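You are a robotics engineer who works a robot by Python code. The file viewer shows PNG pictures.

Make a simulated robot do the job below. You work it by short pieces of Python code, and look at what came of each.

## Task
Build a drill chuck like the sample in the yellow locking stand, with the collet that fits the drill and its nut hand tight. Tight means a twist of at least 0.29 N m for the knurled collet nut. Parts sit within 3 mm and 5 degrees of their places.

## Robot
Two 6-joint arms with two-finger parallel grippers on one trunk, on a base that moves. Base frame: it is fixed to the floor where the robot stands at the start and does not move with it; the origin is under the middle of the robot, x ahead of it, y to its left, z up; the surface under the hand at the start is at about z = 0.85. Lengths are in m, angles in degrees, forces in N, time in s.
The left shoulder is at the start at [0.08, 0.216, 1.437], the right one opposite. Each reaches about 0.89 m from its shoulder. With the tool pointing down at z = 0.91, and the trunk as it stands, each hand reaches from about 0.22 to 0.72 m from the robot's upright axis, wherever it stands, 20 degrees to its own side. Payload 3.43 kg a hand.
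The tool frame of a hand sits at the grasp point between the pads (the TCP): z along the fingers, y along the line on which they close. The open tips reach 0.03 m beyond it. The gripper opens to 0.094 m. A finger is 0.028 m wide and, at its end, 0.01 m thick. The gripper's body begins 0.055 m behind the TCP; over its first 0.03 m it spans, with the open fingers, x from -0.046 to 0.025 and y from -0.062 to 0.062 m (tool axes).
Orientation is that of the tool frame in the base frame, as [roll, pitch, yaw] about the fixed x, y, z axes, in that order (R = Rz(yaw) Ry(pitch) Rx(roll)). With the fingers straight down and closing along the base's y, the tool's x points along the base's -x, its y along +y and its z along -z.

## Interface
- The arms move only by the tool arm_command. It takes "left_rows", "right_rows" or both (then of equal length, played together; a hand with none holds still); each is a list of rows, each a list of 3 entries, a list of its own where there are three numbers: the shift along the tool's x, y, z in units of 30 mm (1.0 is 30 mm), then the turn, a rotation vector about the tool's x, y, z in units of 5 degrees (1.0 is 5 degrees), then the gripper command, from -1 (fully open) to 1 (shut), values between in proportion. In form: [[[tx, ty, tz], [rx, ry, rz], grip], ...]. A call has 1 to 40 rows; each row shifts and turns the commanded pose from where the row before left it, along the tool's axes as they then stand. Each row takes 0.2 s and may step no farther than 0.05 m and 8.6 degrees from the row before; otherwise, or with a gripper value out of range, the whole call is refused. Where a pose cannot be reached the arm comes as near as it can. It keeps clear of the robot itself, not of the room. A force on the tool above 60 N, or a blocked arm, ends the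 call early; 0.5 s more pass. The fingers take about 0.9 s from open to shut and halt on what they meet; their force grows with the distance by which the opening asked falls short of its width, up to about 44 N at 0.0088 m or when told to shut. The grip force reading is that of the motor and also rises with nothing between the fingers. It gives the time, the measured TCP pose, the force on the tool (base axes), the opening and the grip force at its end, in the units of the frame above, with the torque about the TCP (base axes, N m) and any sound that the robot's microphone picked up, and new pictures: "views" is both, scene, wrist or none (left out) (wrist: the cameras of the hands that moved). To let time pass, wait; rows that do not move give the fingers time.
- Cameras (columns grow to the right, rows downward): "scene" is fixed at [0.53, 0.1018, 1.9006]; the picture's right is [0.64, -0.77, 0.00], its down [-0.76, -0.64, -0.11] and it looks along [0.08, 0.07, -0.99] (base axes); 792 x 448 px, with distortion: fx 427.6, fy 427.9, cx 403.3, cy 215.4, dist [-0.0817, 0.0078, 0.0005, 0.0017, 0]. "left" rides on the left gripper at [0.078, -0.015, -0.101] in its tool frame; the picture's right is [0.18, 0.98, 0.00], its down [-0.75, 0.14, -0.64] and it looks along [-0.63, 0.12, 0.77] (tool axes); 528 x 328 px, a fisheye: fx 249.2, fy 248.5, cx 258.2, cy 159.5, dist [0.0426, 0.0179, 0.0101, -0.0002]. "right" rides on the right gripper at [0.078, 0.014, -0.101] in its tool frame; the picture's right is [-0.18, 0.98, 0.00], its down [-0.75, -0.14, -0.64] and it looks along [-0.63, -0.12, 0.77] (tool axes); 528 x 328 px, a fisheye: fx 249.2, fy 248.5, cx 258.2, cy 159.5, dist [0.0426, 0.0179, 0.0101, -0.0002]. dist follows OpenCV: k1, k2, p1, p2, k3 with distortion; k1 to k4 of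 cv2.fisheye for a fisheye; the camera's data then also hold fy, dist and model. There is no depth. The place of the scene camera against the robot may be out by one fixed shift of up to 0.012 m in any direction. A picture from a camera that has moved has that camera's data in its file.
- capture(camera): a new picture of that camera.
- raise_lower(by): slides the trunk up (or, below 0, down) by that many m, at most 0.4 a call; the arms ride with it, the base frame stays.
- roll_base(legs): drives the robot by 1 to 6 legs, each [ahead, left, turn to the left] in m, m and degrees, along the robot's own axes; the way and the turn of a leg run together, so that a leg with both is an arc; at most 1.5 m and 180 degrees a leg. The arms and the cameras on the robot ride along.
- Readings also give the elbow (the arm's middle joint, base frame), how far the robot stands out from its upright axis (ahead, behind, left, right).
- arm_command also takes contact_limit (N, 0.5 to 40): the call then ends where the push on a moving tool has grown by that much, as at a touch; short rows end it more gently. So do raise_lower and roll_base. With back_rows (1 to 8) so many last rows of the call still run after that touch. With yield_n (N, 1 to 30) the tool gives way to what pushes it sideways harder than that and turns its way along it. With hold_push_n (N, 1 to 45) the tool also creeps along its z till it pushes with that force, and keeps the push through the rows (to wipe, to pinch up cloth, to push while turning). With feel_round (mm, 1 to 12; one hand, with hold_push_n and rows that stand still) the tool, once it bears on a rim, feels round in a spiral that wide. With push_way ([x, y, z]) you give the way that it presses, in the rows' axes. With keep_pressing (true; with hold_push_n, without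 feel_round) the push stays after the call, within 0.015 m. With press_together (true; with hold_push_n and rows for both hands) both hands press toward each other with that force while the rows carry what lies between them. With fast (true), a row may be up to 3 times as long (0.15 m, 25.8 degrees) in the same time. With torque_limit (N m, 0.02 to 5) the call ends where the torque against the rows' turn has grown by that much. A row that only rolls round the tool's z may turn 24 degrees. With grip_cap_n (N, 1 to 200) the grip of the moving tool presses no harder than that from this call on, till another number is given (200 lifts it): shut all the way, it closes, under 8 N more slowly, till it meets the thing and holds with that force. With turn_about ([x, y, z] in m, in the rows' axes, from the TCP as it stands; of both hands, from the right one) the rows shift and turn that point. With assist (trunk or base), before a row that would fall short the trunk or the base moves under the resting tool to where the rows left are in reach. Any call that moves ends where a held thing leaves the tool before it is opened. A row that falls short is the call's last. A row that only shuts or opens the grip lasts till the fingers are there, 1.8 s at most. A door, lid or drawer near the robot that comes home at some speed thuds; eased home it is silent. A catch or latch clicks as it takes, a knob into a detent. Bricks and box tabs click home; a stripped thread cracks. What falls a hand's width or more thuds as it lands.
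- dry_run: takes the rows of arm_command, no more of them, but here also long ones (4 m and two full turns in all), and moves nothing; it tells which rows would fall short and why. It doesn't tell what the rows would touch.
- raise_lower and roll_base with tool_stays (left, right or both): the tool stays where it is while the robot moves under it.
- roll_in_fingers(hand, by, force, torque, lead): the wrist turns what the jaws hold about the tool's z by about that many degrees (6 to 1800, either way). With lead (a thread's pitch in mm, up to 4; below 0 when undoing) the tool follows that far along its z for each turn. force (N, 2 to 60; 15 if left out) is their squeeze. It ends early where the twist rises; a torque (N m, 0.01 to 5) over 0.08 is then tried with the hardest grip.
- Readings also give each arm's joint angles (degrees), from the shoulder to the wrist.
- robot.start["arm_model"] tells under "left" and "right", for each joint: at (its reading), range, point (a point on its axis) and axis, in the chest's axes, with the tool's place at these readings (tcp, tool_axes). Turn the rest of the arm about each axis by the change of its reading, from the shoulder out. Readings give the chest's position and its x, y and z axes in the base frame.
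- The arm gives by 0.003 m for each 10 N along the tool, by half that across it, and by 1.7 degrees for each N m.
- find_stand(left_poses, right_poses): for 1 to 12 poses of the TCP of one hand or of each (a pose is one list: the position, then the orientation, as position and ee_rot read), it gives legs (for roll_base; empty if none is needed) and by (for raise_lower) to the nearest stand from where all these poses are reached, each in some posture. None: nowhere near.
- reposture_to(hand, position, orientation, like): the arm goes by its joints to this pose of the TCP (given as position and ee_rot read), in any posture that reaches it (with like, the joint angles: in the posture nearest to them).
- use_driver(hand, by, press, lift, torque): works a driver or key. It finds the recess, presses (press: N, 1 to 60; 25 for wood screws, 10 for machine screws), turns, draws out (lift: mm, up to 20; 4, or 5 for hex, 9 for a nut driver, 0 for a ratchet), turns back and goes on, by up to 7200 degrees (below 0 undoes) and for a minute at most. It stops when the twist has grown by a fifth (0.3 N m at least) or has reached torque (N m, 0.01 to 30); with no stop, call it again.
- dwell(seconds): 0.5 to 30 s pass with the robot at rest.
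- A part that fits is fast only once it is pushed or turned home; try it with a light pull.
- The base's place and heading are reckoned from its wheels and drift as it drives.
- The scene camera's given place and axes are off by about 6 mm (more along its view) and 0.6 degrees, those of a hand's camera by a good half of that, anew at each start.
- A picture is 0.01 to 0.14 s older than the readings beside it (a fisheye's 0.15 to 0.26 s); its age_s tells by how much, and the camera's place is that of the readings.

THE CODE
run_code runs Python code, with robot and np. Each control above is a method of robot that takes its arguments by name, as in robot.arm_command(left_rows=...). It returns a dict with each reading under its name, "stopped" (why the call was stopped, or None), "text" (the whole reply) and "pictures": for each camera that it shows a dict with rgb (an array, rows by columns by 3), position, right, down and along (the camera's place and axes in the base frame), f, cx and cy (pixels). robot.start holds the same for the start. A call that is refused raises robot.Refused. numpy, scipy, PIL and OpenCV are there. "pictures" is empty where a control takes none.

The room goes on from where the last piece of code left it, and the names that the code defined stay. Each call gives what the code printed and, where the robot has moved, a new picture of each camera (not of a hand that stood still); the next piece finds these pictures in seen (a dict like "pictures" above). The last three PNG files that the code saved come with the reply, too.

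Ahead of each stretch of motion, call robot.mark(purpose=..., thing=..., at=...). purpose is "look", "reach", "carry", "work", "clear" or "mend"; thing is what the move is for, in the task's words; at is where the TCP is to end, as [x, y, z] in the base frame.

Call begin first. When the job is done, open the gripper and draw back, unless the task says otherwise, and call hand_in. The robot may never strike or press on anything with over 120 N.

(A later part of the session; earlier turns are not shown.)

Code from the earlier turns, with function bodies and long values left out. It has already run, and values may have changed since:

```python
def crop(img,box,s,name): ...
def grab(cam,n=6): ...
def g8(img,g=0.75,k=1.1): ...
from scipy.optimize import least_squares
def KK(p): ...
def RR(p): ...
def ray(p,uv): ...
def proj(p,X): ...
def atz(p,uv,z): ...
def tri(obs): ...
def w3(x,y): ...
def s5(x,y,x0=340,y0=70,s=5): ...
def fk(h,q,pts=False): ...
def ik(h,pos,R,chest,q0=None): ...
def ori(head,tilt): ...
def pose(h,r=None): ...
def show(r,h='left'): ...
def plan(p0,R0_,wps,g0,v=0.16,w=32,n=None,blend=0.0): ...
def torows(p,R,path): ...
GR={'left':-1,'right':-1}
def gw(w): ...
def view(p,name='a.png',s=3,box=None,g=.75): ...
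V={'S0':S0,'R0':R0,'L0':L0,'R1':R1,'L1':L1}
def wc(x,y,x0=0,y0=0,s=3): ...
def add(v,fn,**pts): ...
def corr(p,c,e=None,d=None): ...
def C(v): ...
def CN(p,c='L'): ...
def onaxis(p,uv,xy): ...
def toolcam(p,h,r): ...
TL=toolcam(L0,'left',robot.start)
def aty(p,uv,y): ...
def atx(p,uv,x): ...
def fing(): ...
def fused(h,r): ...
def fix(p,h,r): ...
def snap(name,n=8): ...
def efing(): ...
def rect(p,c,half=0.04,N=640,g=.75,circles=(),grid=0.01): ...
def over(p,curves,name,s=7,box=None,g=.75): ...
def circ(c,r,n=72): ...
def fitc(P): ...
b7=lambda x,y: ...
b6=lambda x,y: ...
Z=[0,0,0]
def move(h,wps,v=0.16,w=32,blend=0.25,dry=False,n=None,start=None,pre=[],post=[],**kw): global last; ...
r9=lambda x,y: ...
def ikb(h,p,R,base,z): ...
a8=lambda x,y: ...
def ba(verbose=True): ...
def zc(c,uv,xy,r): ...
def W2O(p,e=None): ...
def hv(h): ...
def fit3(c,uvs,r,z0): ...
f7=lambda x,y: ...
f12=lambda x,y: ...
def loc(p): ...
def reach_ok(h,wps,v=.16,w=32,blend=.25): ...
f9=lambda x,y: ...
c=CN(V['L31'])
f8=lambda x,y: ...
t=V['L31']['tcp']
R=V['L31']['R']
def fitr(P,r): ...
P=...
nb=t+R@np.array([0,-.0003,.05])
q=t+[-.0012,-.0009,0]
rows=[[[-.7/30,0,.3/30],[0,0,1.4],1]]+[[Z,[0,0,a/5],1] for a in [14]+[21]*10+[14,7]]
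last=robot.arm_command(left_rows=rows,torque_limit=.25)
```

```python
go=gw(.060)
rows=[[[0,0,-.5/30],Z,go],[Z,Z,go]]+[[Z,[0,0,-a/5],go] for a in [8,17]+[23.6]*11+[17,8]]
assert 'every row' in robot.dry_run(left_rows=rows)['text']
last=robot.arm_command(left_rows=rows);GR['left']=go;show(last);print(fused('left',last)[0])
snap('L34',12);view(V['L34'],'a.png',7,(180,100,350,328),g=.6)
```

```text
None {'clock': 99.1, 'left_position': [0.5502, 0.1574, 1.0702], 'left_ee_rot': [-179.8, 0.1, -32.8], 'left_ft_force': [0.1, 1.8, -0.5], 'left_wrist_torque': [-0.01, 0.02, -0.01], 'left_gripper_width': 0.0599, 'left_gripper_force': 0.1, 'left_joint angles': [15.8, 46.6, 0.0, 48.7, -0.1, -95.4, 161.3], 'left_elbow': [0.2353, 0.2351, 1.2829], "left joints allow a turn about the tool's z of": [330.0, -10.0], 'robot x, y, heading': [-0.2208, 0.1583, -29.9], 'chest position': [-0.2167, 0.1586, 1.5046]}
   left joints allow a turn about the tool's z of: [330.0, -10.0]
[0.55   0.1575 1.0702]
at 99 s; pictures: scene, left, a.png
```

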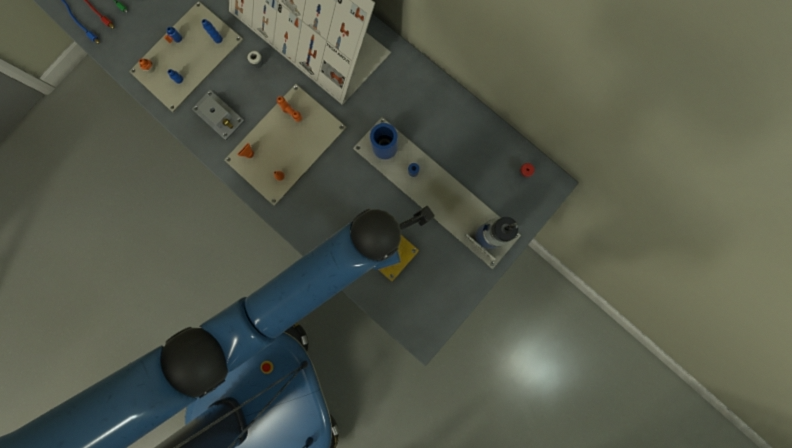

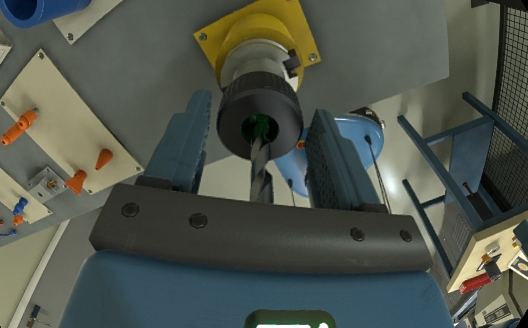

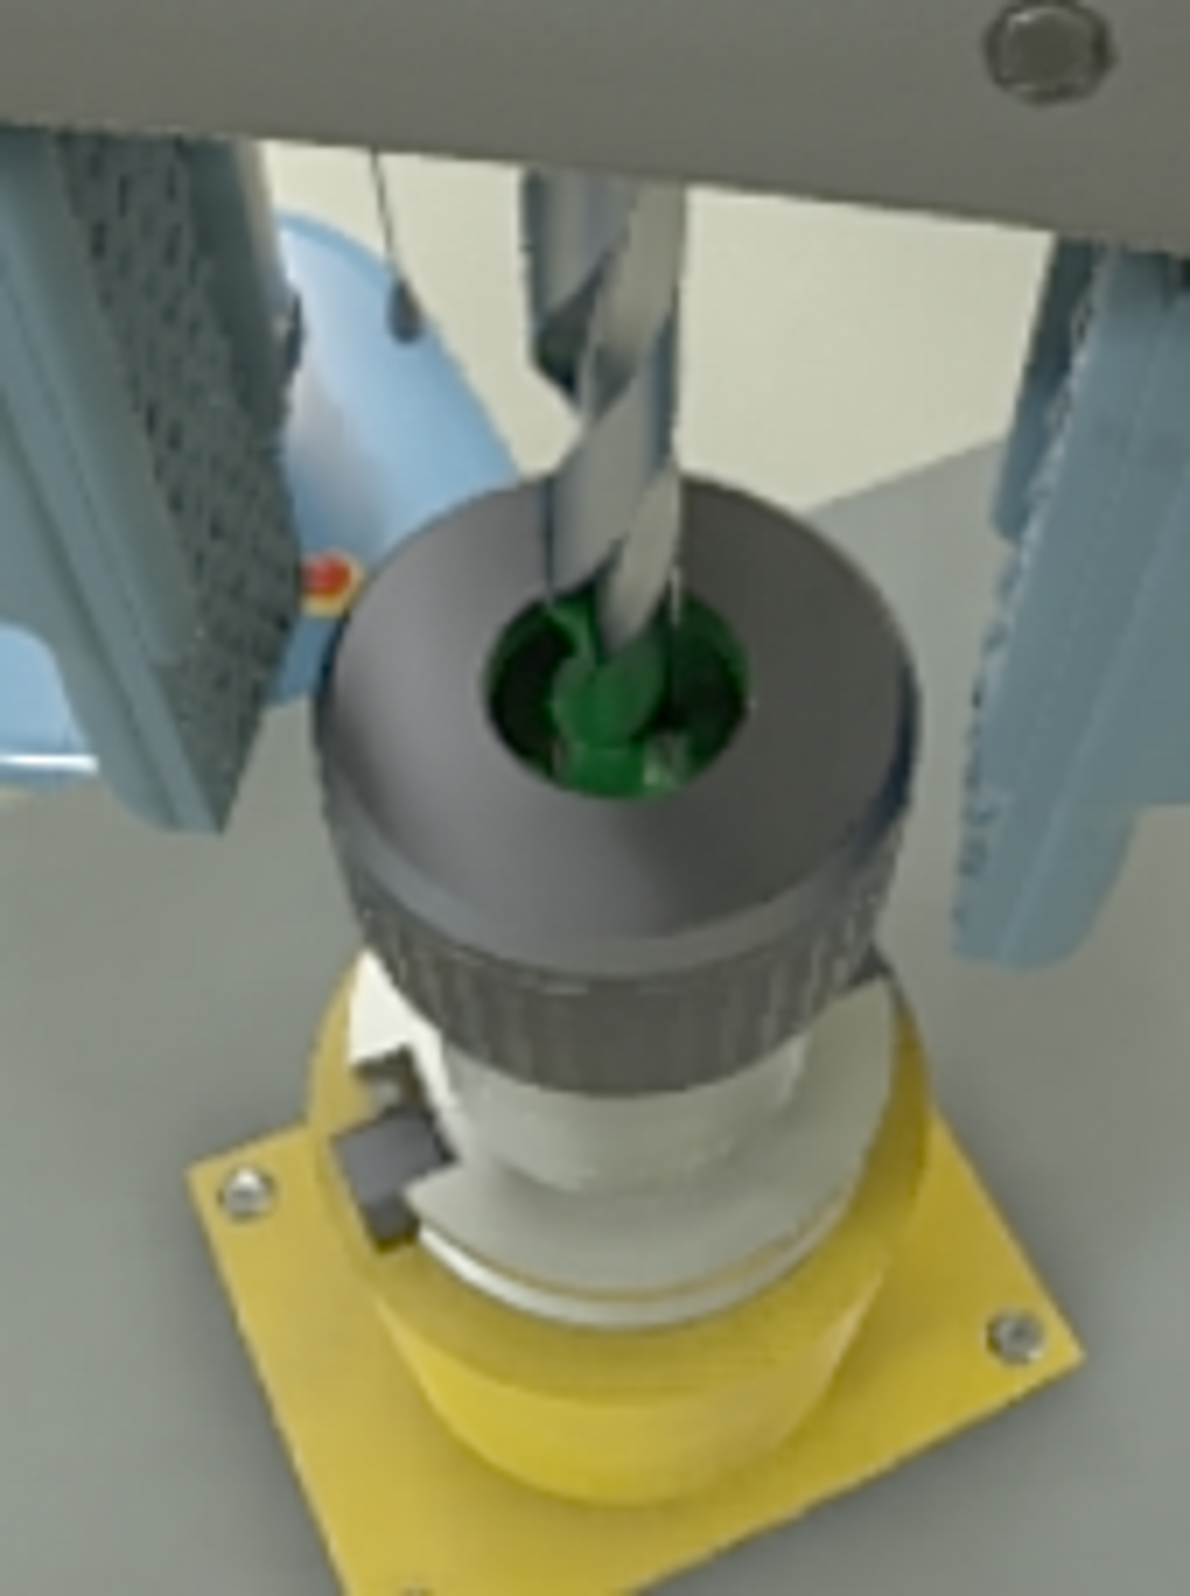

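```python
last=robot.arm_command(left_rows=[[[0,-.7/30,4/30],Z,gw(.056)]]);print(fused('left',last)[0])
last=robot.roll_in_fingers(hand='left',by=1080,force=25,torque=.45,lead=1.5);show(last);print(fused('left',last)[0])
snap('L35',12);view(V['L35'],'a.png',7,(180,100,350,328),g=.6)
```

```text
[0.5501 0.1588 1.0678]
None {'clock': 145.2, 'left_position': [0.5492, 0.1592, 1.0685], 'left_ee_rot': [-180.0, 0.1, 147.5], 'left_ft_force': [-1.6, -0.9, -0.8], 'left_mean force': [-0.12, -0.22, 0.59], 'left_wrist_torque': [0.0, 0.01, 0.01], 'left_gripper_width': 0.0748, 'left_gripper_force': 0.0, 'left_joint angles': [15.9, 46.1, 0.0, 49.4, 0.0, -95.4, -18.6], 'left_elbow': [0.2361, 0.2345, 1.2801], 'robot x, y, heading': [-0.2208, 0.1583, -29.9], 'chest position': [-0.2168, 0.1586, 1.5046]}
   fingers rolled: 1080.0
   strokes: 7
[0.549  0.1591 1.0686]
at 145 s; pictures: scene, left, a.png
```

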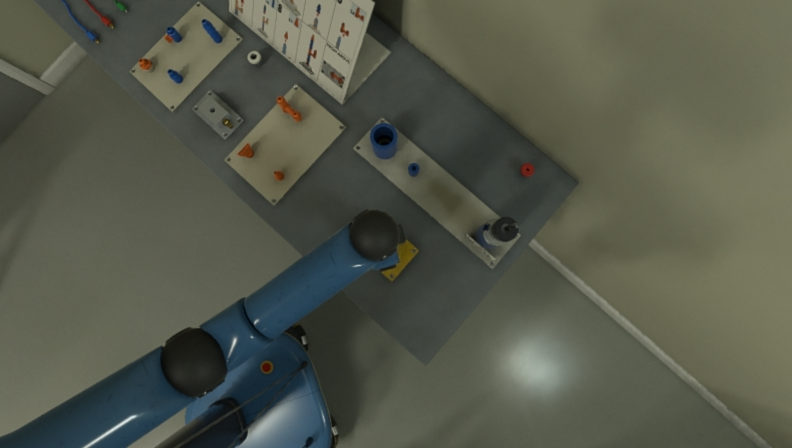

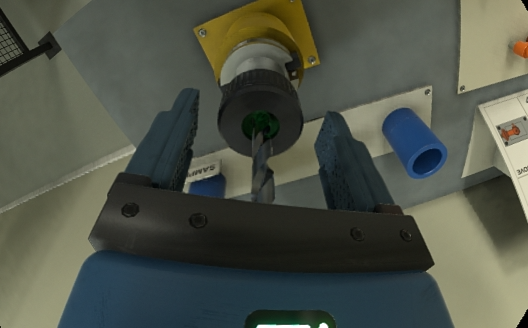

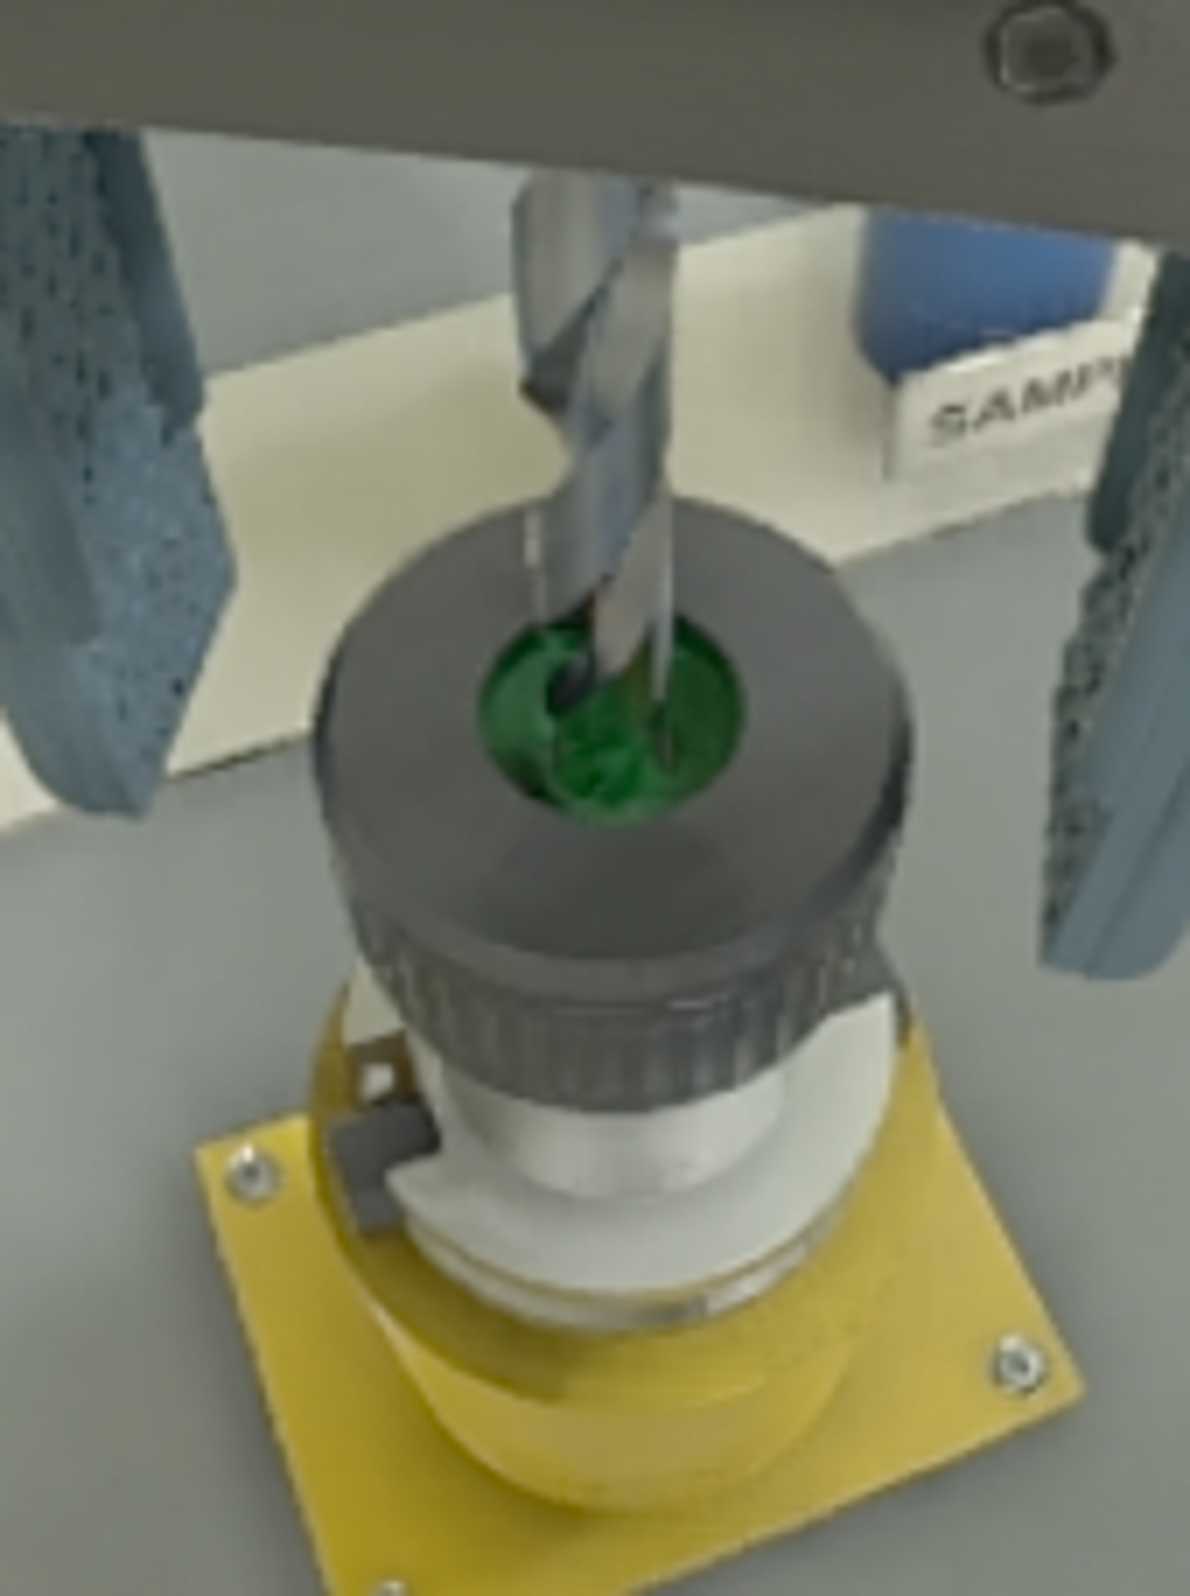

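```python
print(last['text'][-700:],last['stopped'])
f7=lambda x,y:wc(x,y,180,100,7);cam=CN(TL)
for v,uv in(('L33',f7(608,708)),('L34',f7(619,688)),('L35',f7(612,712))):
    q=atx(cam,uv,0.0);print(v,q,V[v]['tcp'],V[v]['tcp'][2]-q[2])
```

```text
, 0.0, -95.4, -18.6]
left_elbow: [0.2361, 0.2345, 1.2801]
right_position: [0.1987, -0.1714, 1.0657]
right_ee_rot: [-180.0, -0.1, 150.1]
right_ft_force: [0.3, 0.6, -0.1]
right_mean force: [0.13, -0.07, -0.12]
right_wrist_torque: [-0.02, 0.0, -0.01]
right_gripper_width: 0.094
right_gripper_force: 0.0
right_joint angles: [-17.1, 20.4, 0.0, 93.5, 0.0, -113.9, 17.1]
right_elbow: [-0.1017, -0.1038, 1.1804]
trunk travel left (down, up): [-0.836, 0.004]
robot x, y, heading: [-0.2208, 0.1583, -29.9]
stands out: [0.711, 0.384, 0.435, 0.348]
chest position: [-0.2168, 0.1586, 1.5046]
chest axes: [[0.8669, -0.4986, -0.0003], [0.4986, 0.8669, 0.0], [0.0002, -0.0002, 1.0]]
fingers rolled: 1080.0
strokes: 7 None
L33 [ 0.     -0.0003  0.021 ] [0.5483 0.1581 1.0726] 1.0515457649131037
L34 [ 0.     -0.0012  0.0178] [0.5499 0.1577 1.0701] 1.0523860825025817
L35 [ 0.     -0.0006  0.0215] [0.5489 0.1589 1.0685] 1.0469570159016828
at 145 s; pictures: none, as the robot has not moved
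```

```python
robot.mark(purpose='work',thing='knurled collet nut',at=[.549,.159,1.070])
last=robot.arm_command(left_rows=[[[0,-.3/30,-2/30],Z,gw(.057)]]);p=fused('left',last)[0];print(p,last['left_ft_force'])
assert 1.0688<p[2]<1.073
last=robot.roll_in_fingers(hand='left',by=300,force=25,torque=.45,lead=1.5);show(last);print(fused('left',last)[0])
snap('L36',12);view(V['L36'],'a.png',7,(180,100,350,328),g=.6)
```

```text
[0.5485 0.159  1.0709] [0.5, 0.8, -0.3]
the twist at the wrist rose to the torque asked for {'clock': 162.6, 'left_position': [0.5504, 0.1598, 1.0699], 'left_ee_rot': [180.0, -0.6, -167.2], 'left_ft_force': [1.4, -0.4, 0.6], 'left_mean force': [-0.48, 0.19, 0.12], 'left_wrist_torque': [0.03, -0.02, 0.0], 'left_gripper_width': 0.0755, 'left_gripper_force': 0.1, 'left_joint angles': [16.0, 46.9, 0.0, 48.2, 0.2, -95.5, 26.7], 'left_elbow': [0.2399, 0.2362, 1.2841], 'robot x, y, heading': [-0.2208, 0.1583, -29.9], 'chest position': [-0.2165, 0.1586, 1.5046]}
   fingers rolled: 134.0
   strokes: 4
   stopped: the twist at the wrist rose to the torque asked for
[0.5503 0.1595 1.0701]
at 163 s; pictures: scene, left, a.png
```

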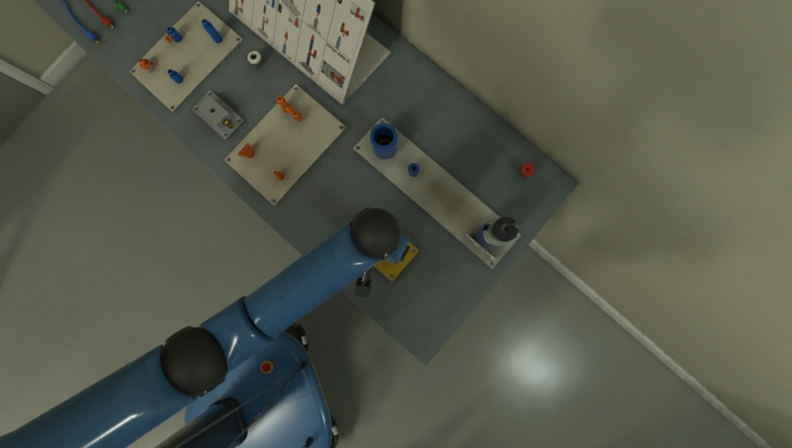

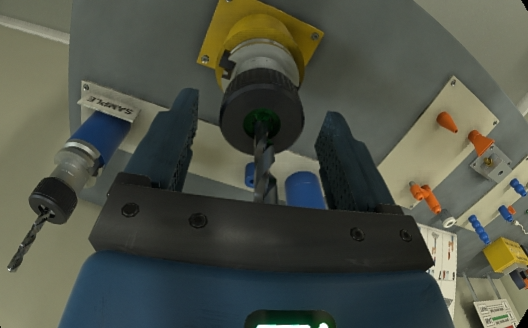

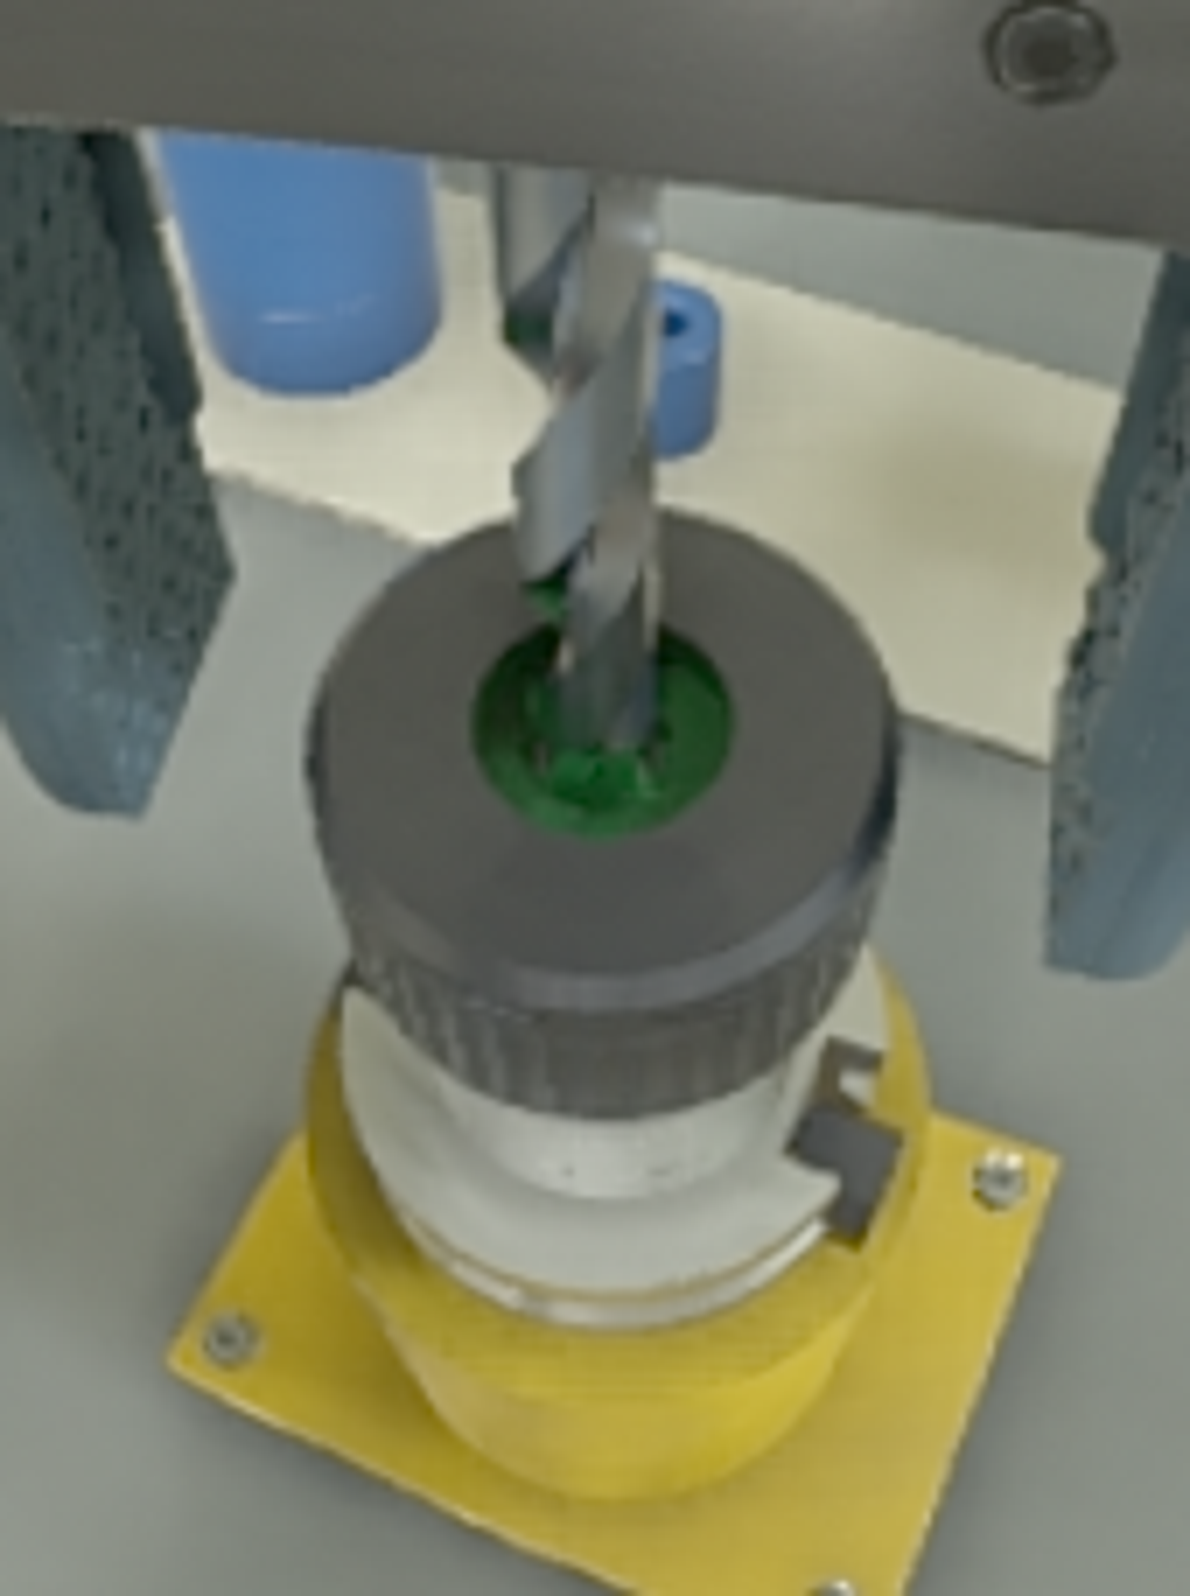

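```python
GR['left']=gw(.0755);p,R=fused('left',last);RV=ori(12.8,0)
T=np.array([p[0]-.0006,p[1]+.0002,1.105])
robot.mark(purpose='work',thing='drill, light pull to check the clamp',at=T.tolist())
assert reach_ok('left',[(T,RV,gw(.02))],v=.05)
move('left',[(T,RV,gw(.02))],v=.05,post=[[Z,Z,1]],grip_cap_n=20)
last=robot.arm_command(left_rows=[[Z,Z,1],[[0,0,-1.1/30],Z,1],[[0,0,-1.1/30],Z,1],[Z,Z,1],[Z,Z,1],[Z,Z,1]]);GR['left']=1;show(last);print(fused('left',last)[0])
snap('L37',8);view(V['L37'],'a.png',7,(180,100,350,328),g=.6)
```

```text
6 every row is in reach
None {'clock': 166.6, 'left_position': [0.5497, 0.1594, 1.1051], 'left_ee_rot': [-179.9, 0.0, -167.2], 'left_ft_force': [-0.1, -0.5, -0.4], 'left_wrist_torque': [-0.01, 0.01, -0.03], 'left_gripper_width': 0.0091, 'left_gripper_force': 28.7, 'left_joint angles': [15.9, 46.5, 0.0, 55.1, 0.1, -101.6, 26.8], 'left_elbow': [0.2385, 0.2375, 1.2801], "left joints allow a turn about the tool's z of": [200.0, -140.0], 'robot x, y, heading': [-0.2208, 0.1583, -29.9], 'chest position': [-0.2165, 0.1586, 1.5046]}
   left joints allow a turn about the tool's z of: [200.0, -140.0]
fused [0.5494 0.1591 1.105 ] err mm [-0.3 -0.6 -0. ] deg [-0.09 -0.   -0.01]
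None {'clock': 167.8, 'left_position': [0.548, 0.1594, 1.1076], 'left_ee_rot': [-179.9, 0.0, -167.2], 'left_ft_force': [0.8, 0.0, -0.4], 'left_mean force': [0.06, 0.39, -0.78], 'left_wrist_torque': [-0.02, -0.03, 0.02], 'left_gripper_width': 0.009, 'left_gripper_force': 28.8, 'left_joint angles': [15.9, 46.5, 0.0, 55.4, 0.1, -101.9, 26.8], 'left_elbow': [0.2385, 0.2375, 1.2801], "left joints allow a turn about the tool's z of": [200.0, -140.0], 'robot x, y, heading': [-0.2208, 0.1583, -29.9], 'chest position': [-0.2166, 0.1587, 1.5046]}
   left joints allow a turn about the tool's z of: [200.0, -140.0]
[0.5481 0.1592 1.1072]
at 168 s; pictures: scene, left, a.png
```

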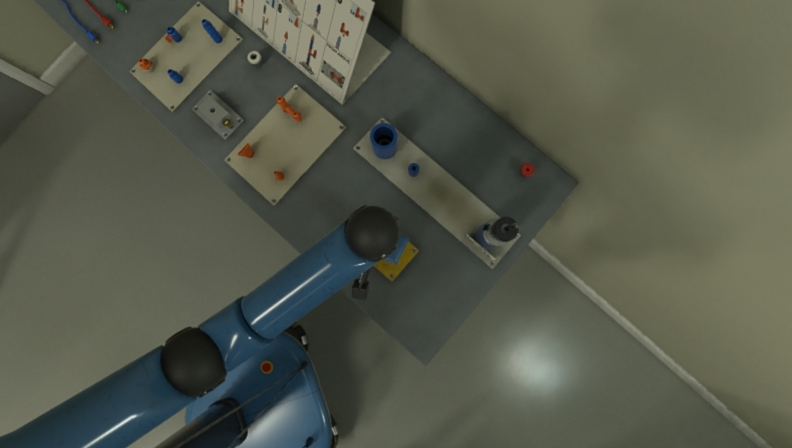

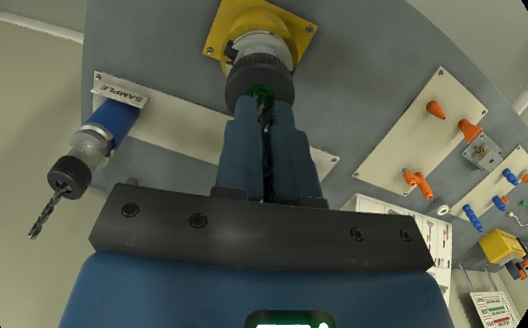

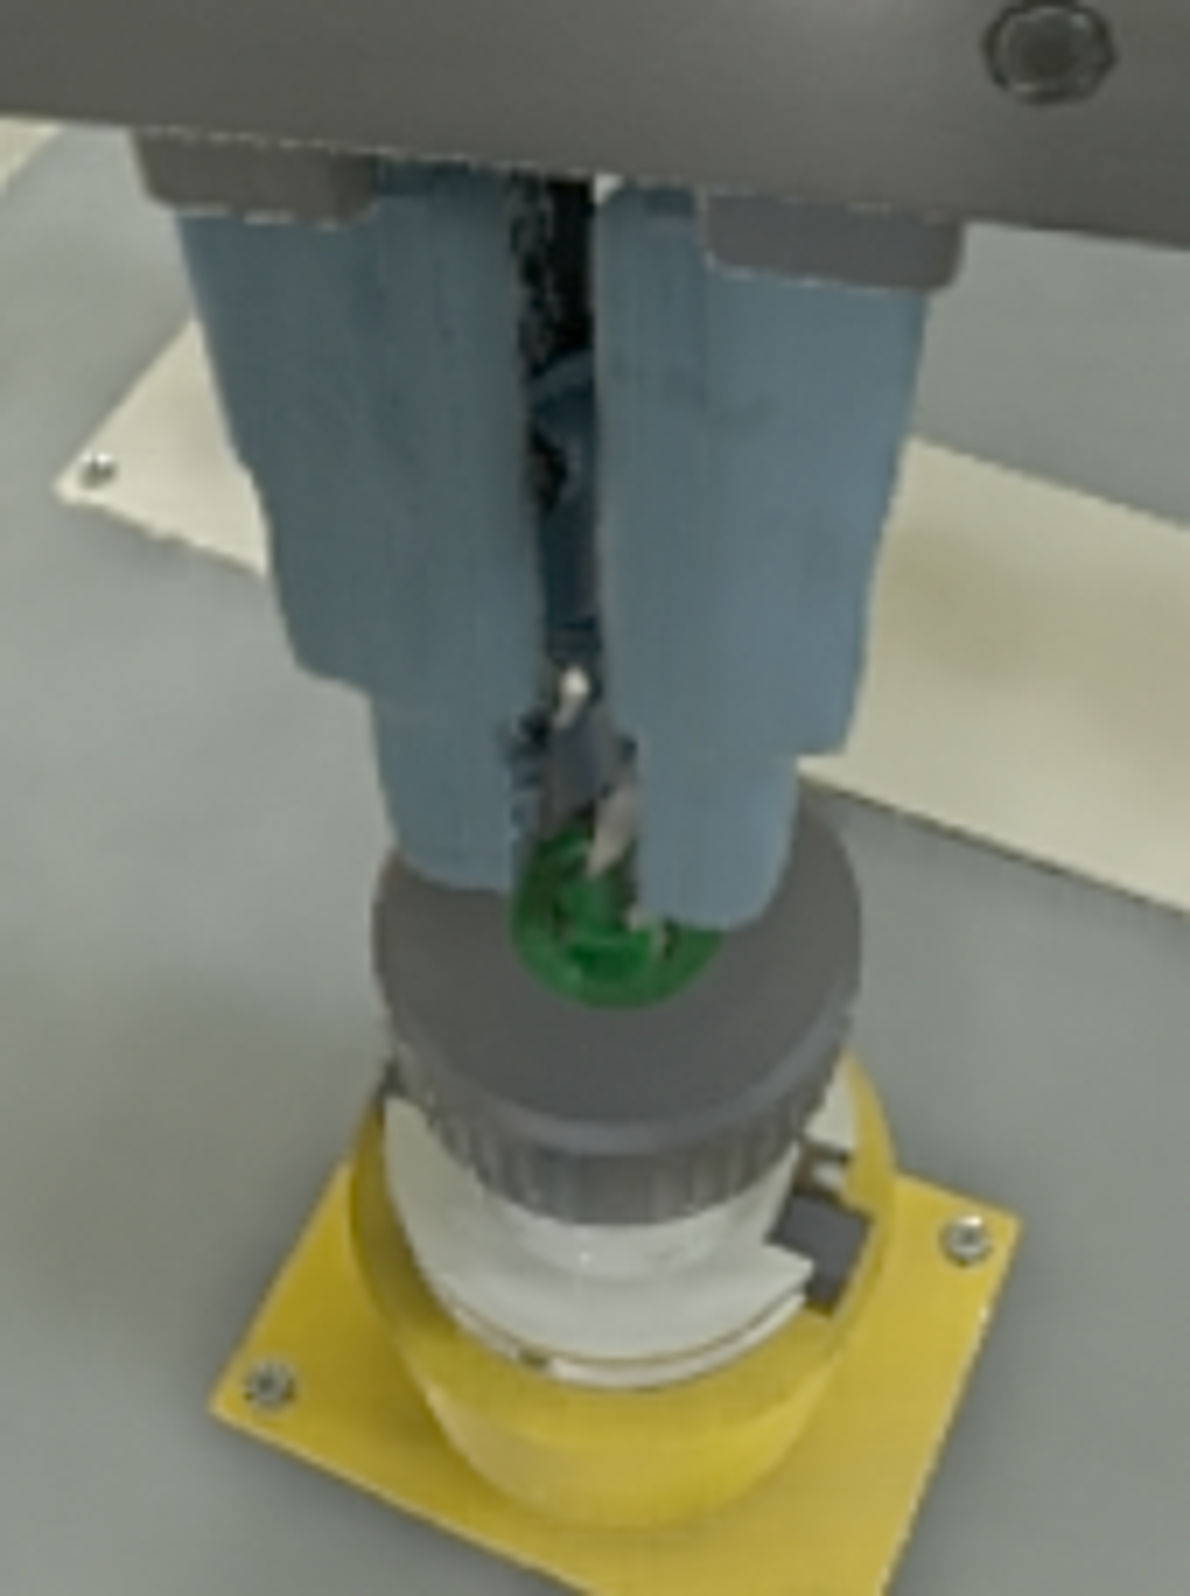

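```python
robot.mark(purpose='work',thing='drill, pressed home',at=[.549,.159,1.105])
last=robot.arm_command(left_rows=[[[0,0,2.1/30],Z,1]]*5+[[Z,Z,1]]*3,grip_cap_n=200);show(last);print(fused('left',last)[0])
snap('L38',8);view(V['L38'],'a.png',7,(180,100,350,328),g=.6)
```

```text
None {'clock': 169.5, 'left_position': [0.5486, 0.1592, 1.1036], 'left_ee_rot': [179.9, 0.1, -167.1], 'left_ft_force': [-1.0, 0.6, 11.1], 'left_mean force': [-0.56, 0.85, 12.22], 'left_wrist_torque': [0.04, 0.07, 0.01], 'left_gripper_width': 0.009, 'left_gripper_force': 28.5, 'left_joint angles': [15.9, 46.9, 0.0, 54.1, 0.0, -100.9, 26.8], 'left_elbow': [0.2384, 0.236, 1.2843], "left joints allow a turn about the tool's z of": [200.0, -140.0], 'robot x, y, heading': [-0.2208, 0.1583, -29.9], 'chest position': [-0.2193, 0.1591, 1.5043]}
   left joints allow a turn about the tool's z of: [200.0, -140.0]
[0.5487 0.1591 1.1039]
at 170 s; pictures: scene, a.png
```

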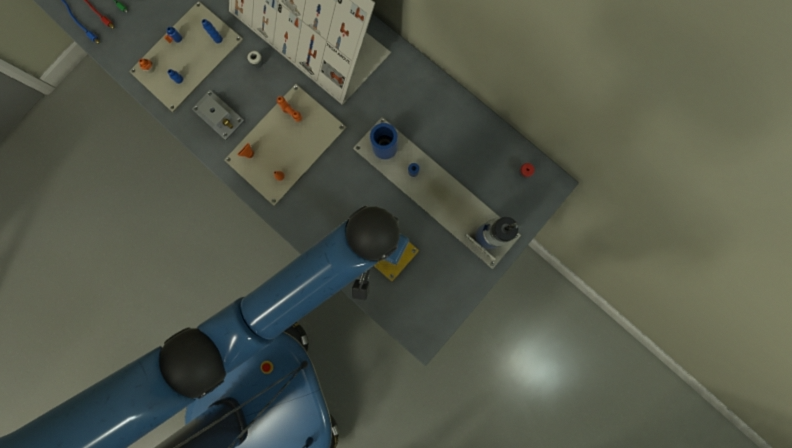

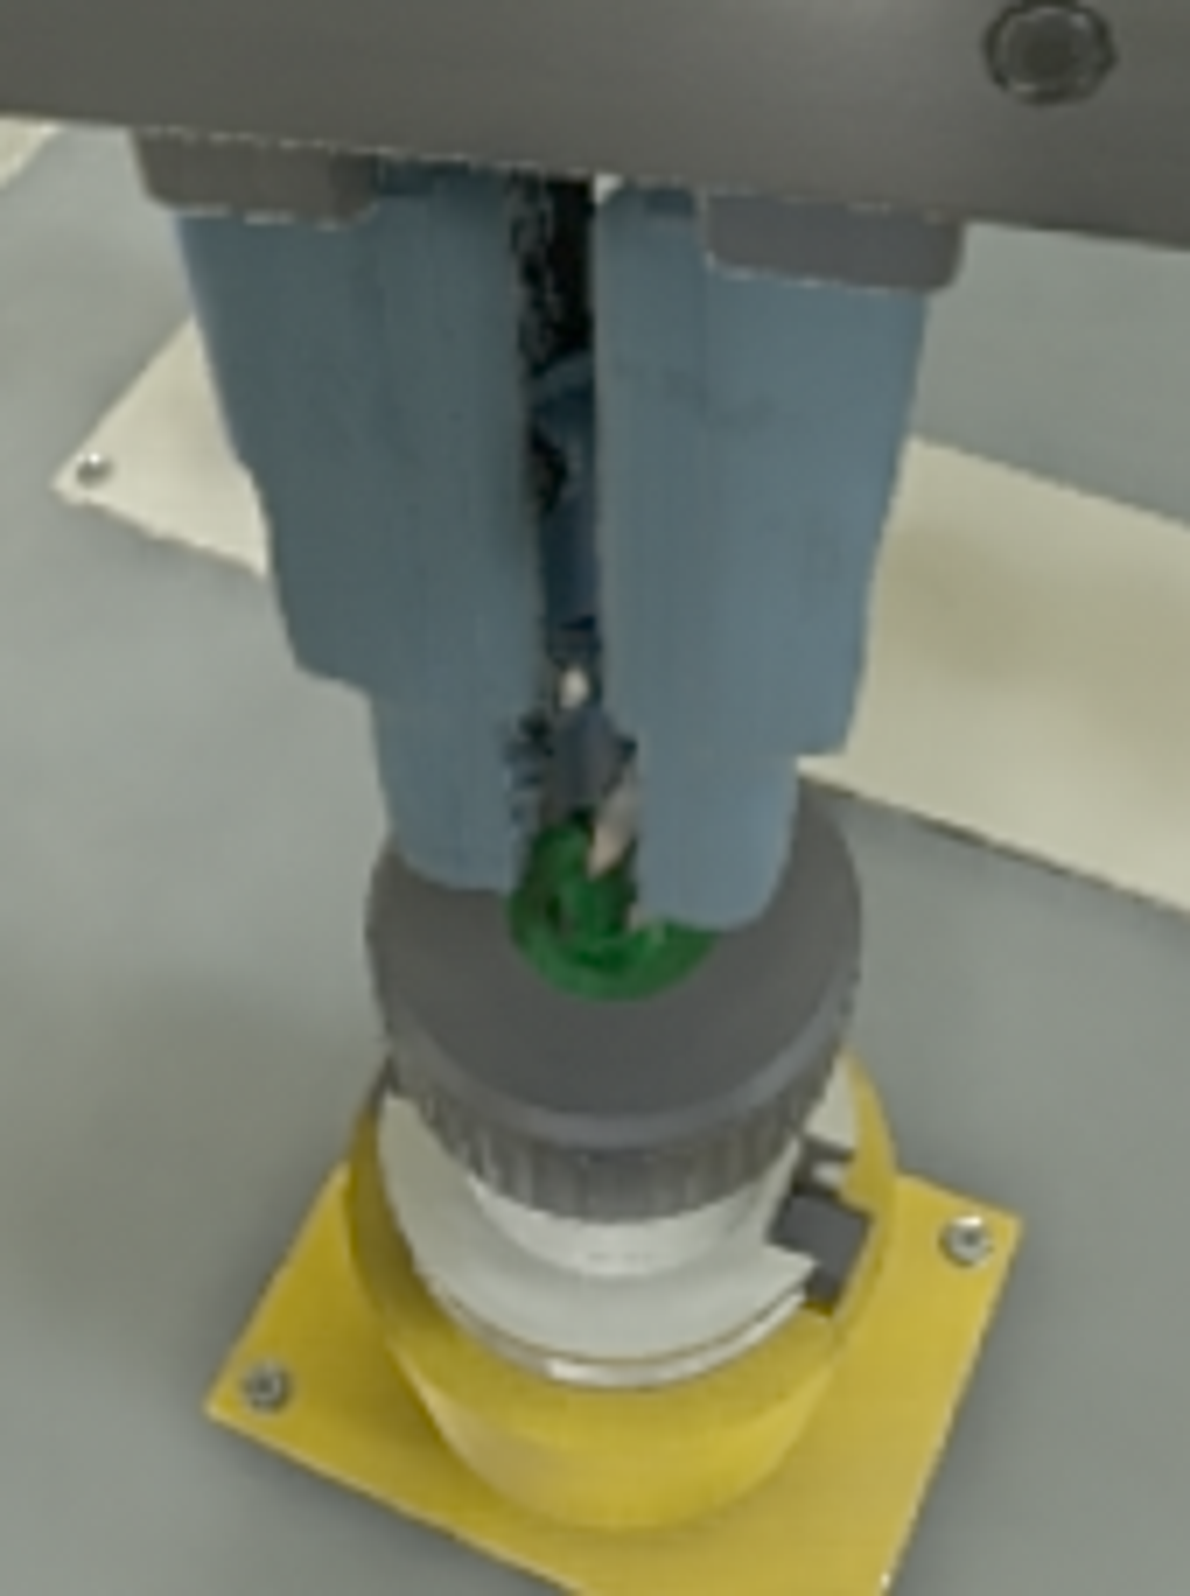

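```python
last=robot.arm_command(left_rows=[[[0,0,2.2/30],Z,1]]*4+[[Z,Z,1]]*2);show(last);print(fused('left',last)[0])
snap('L39',8);view(V['L39'],'a.png',7,(180,100,350,328),g=.6)
assert last['stopped'] is None
robot.mark(purpose='work',thing='drill, light pull to check the clamp',at=[.549,.159,1.107])
last=robot.arm_command(left_rows=[[[0,0,-3.86/30],Z,1]]*5+[[Z,Z,1]]*3);show(last);print(fused('left',last)[0])
snap('L40',8);view(V['L40'],'b.png',7,(180,100,350,328),g=.6)
```

```text
None {'clock': 170.8, 'left_position': [0.5487, 0.1578, 1.1036], 'left_ee_rot': [-180.0, 0.9, -167.3], 'left_ft_force': [-1.4, 1.2, 24.0], 'left_mean force': [-1.85, 0.97, 25.37], 'left_wrist_torque': [0.06, 0.08, -0.02], 'left_gripper_width': 0.0088, 'left_gripper_force': 43.9, 'left_joint angles': [15.8, 46.8, 0.0, 53.9, -0.3, -100.1, 26.8], 'left_elbow': [0.2398, 0.2356, 1.2838], "left joints allow a turn about the tool's z of": [200.0, -140.0], 'robot x, y, heading': [-0.2208, 0.1583, -29.9], 'chest position': [-0.2223, 0.1585, 1.5045]}
   left joints allow a turn about the tool's z of: [200.0, -140.0]
[0.5485 0.1578 1.1037]
None {'clock': 172.9, 'left_position': [0.5502, 0.1587, 1.1078], 'left_ee_rot': [179.9, 0.1, -167.2], 'left_ft_force': [0.6, -0.9, -0.1], 'left_mean force': [0.1, -0.98, -0.56], 'left_wrist_torque': [-0.07, -0.04, -0.01], 'left_gripper_width': 0.0087, 'left_gripper_force': 44.3, 'left_joint angles': [16.0, 46.5, 0.0, 55.5, 0.0, -101.9, 26.8], 'left_elbow': [0.2383, 0.235, 1.2824], "left joints allow a turn about the tool's z of": [190.0, -140.0], 'robot x, y, heading': [-0.2208, 0.1583, -29.9], 'chest position': [-0.2188, 0.1584, 1.5045]}
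   left joints allow a turn about the tool's z of: [190.0, -140.0]
[0.5502 0.1587 1.1078]
at 173 s; pictures: scene, a.png, b.png
```

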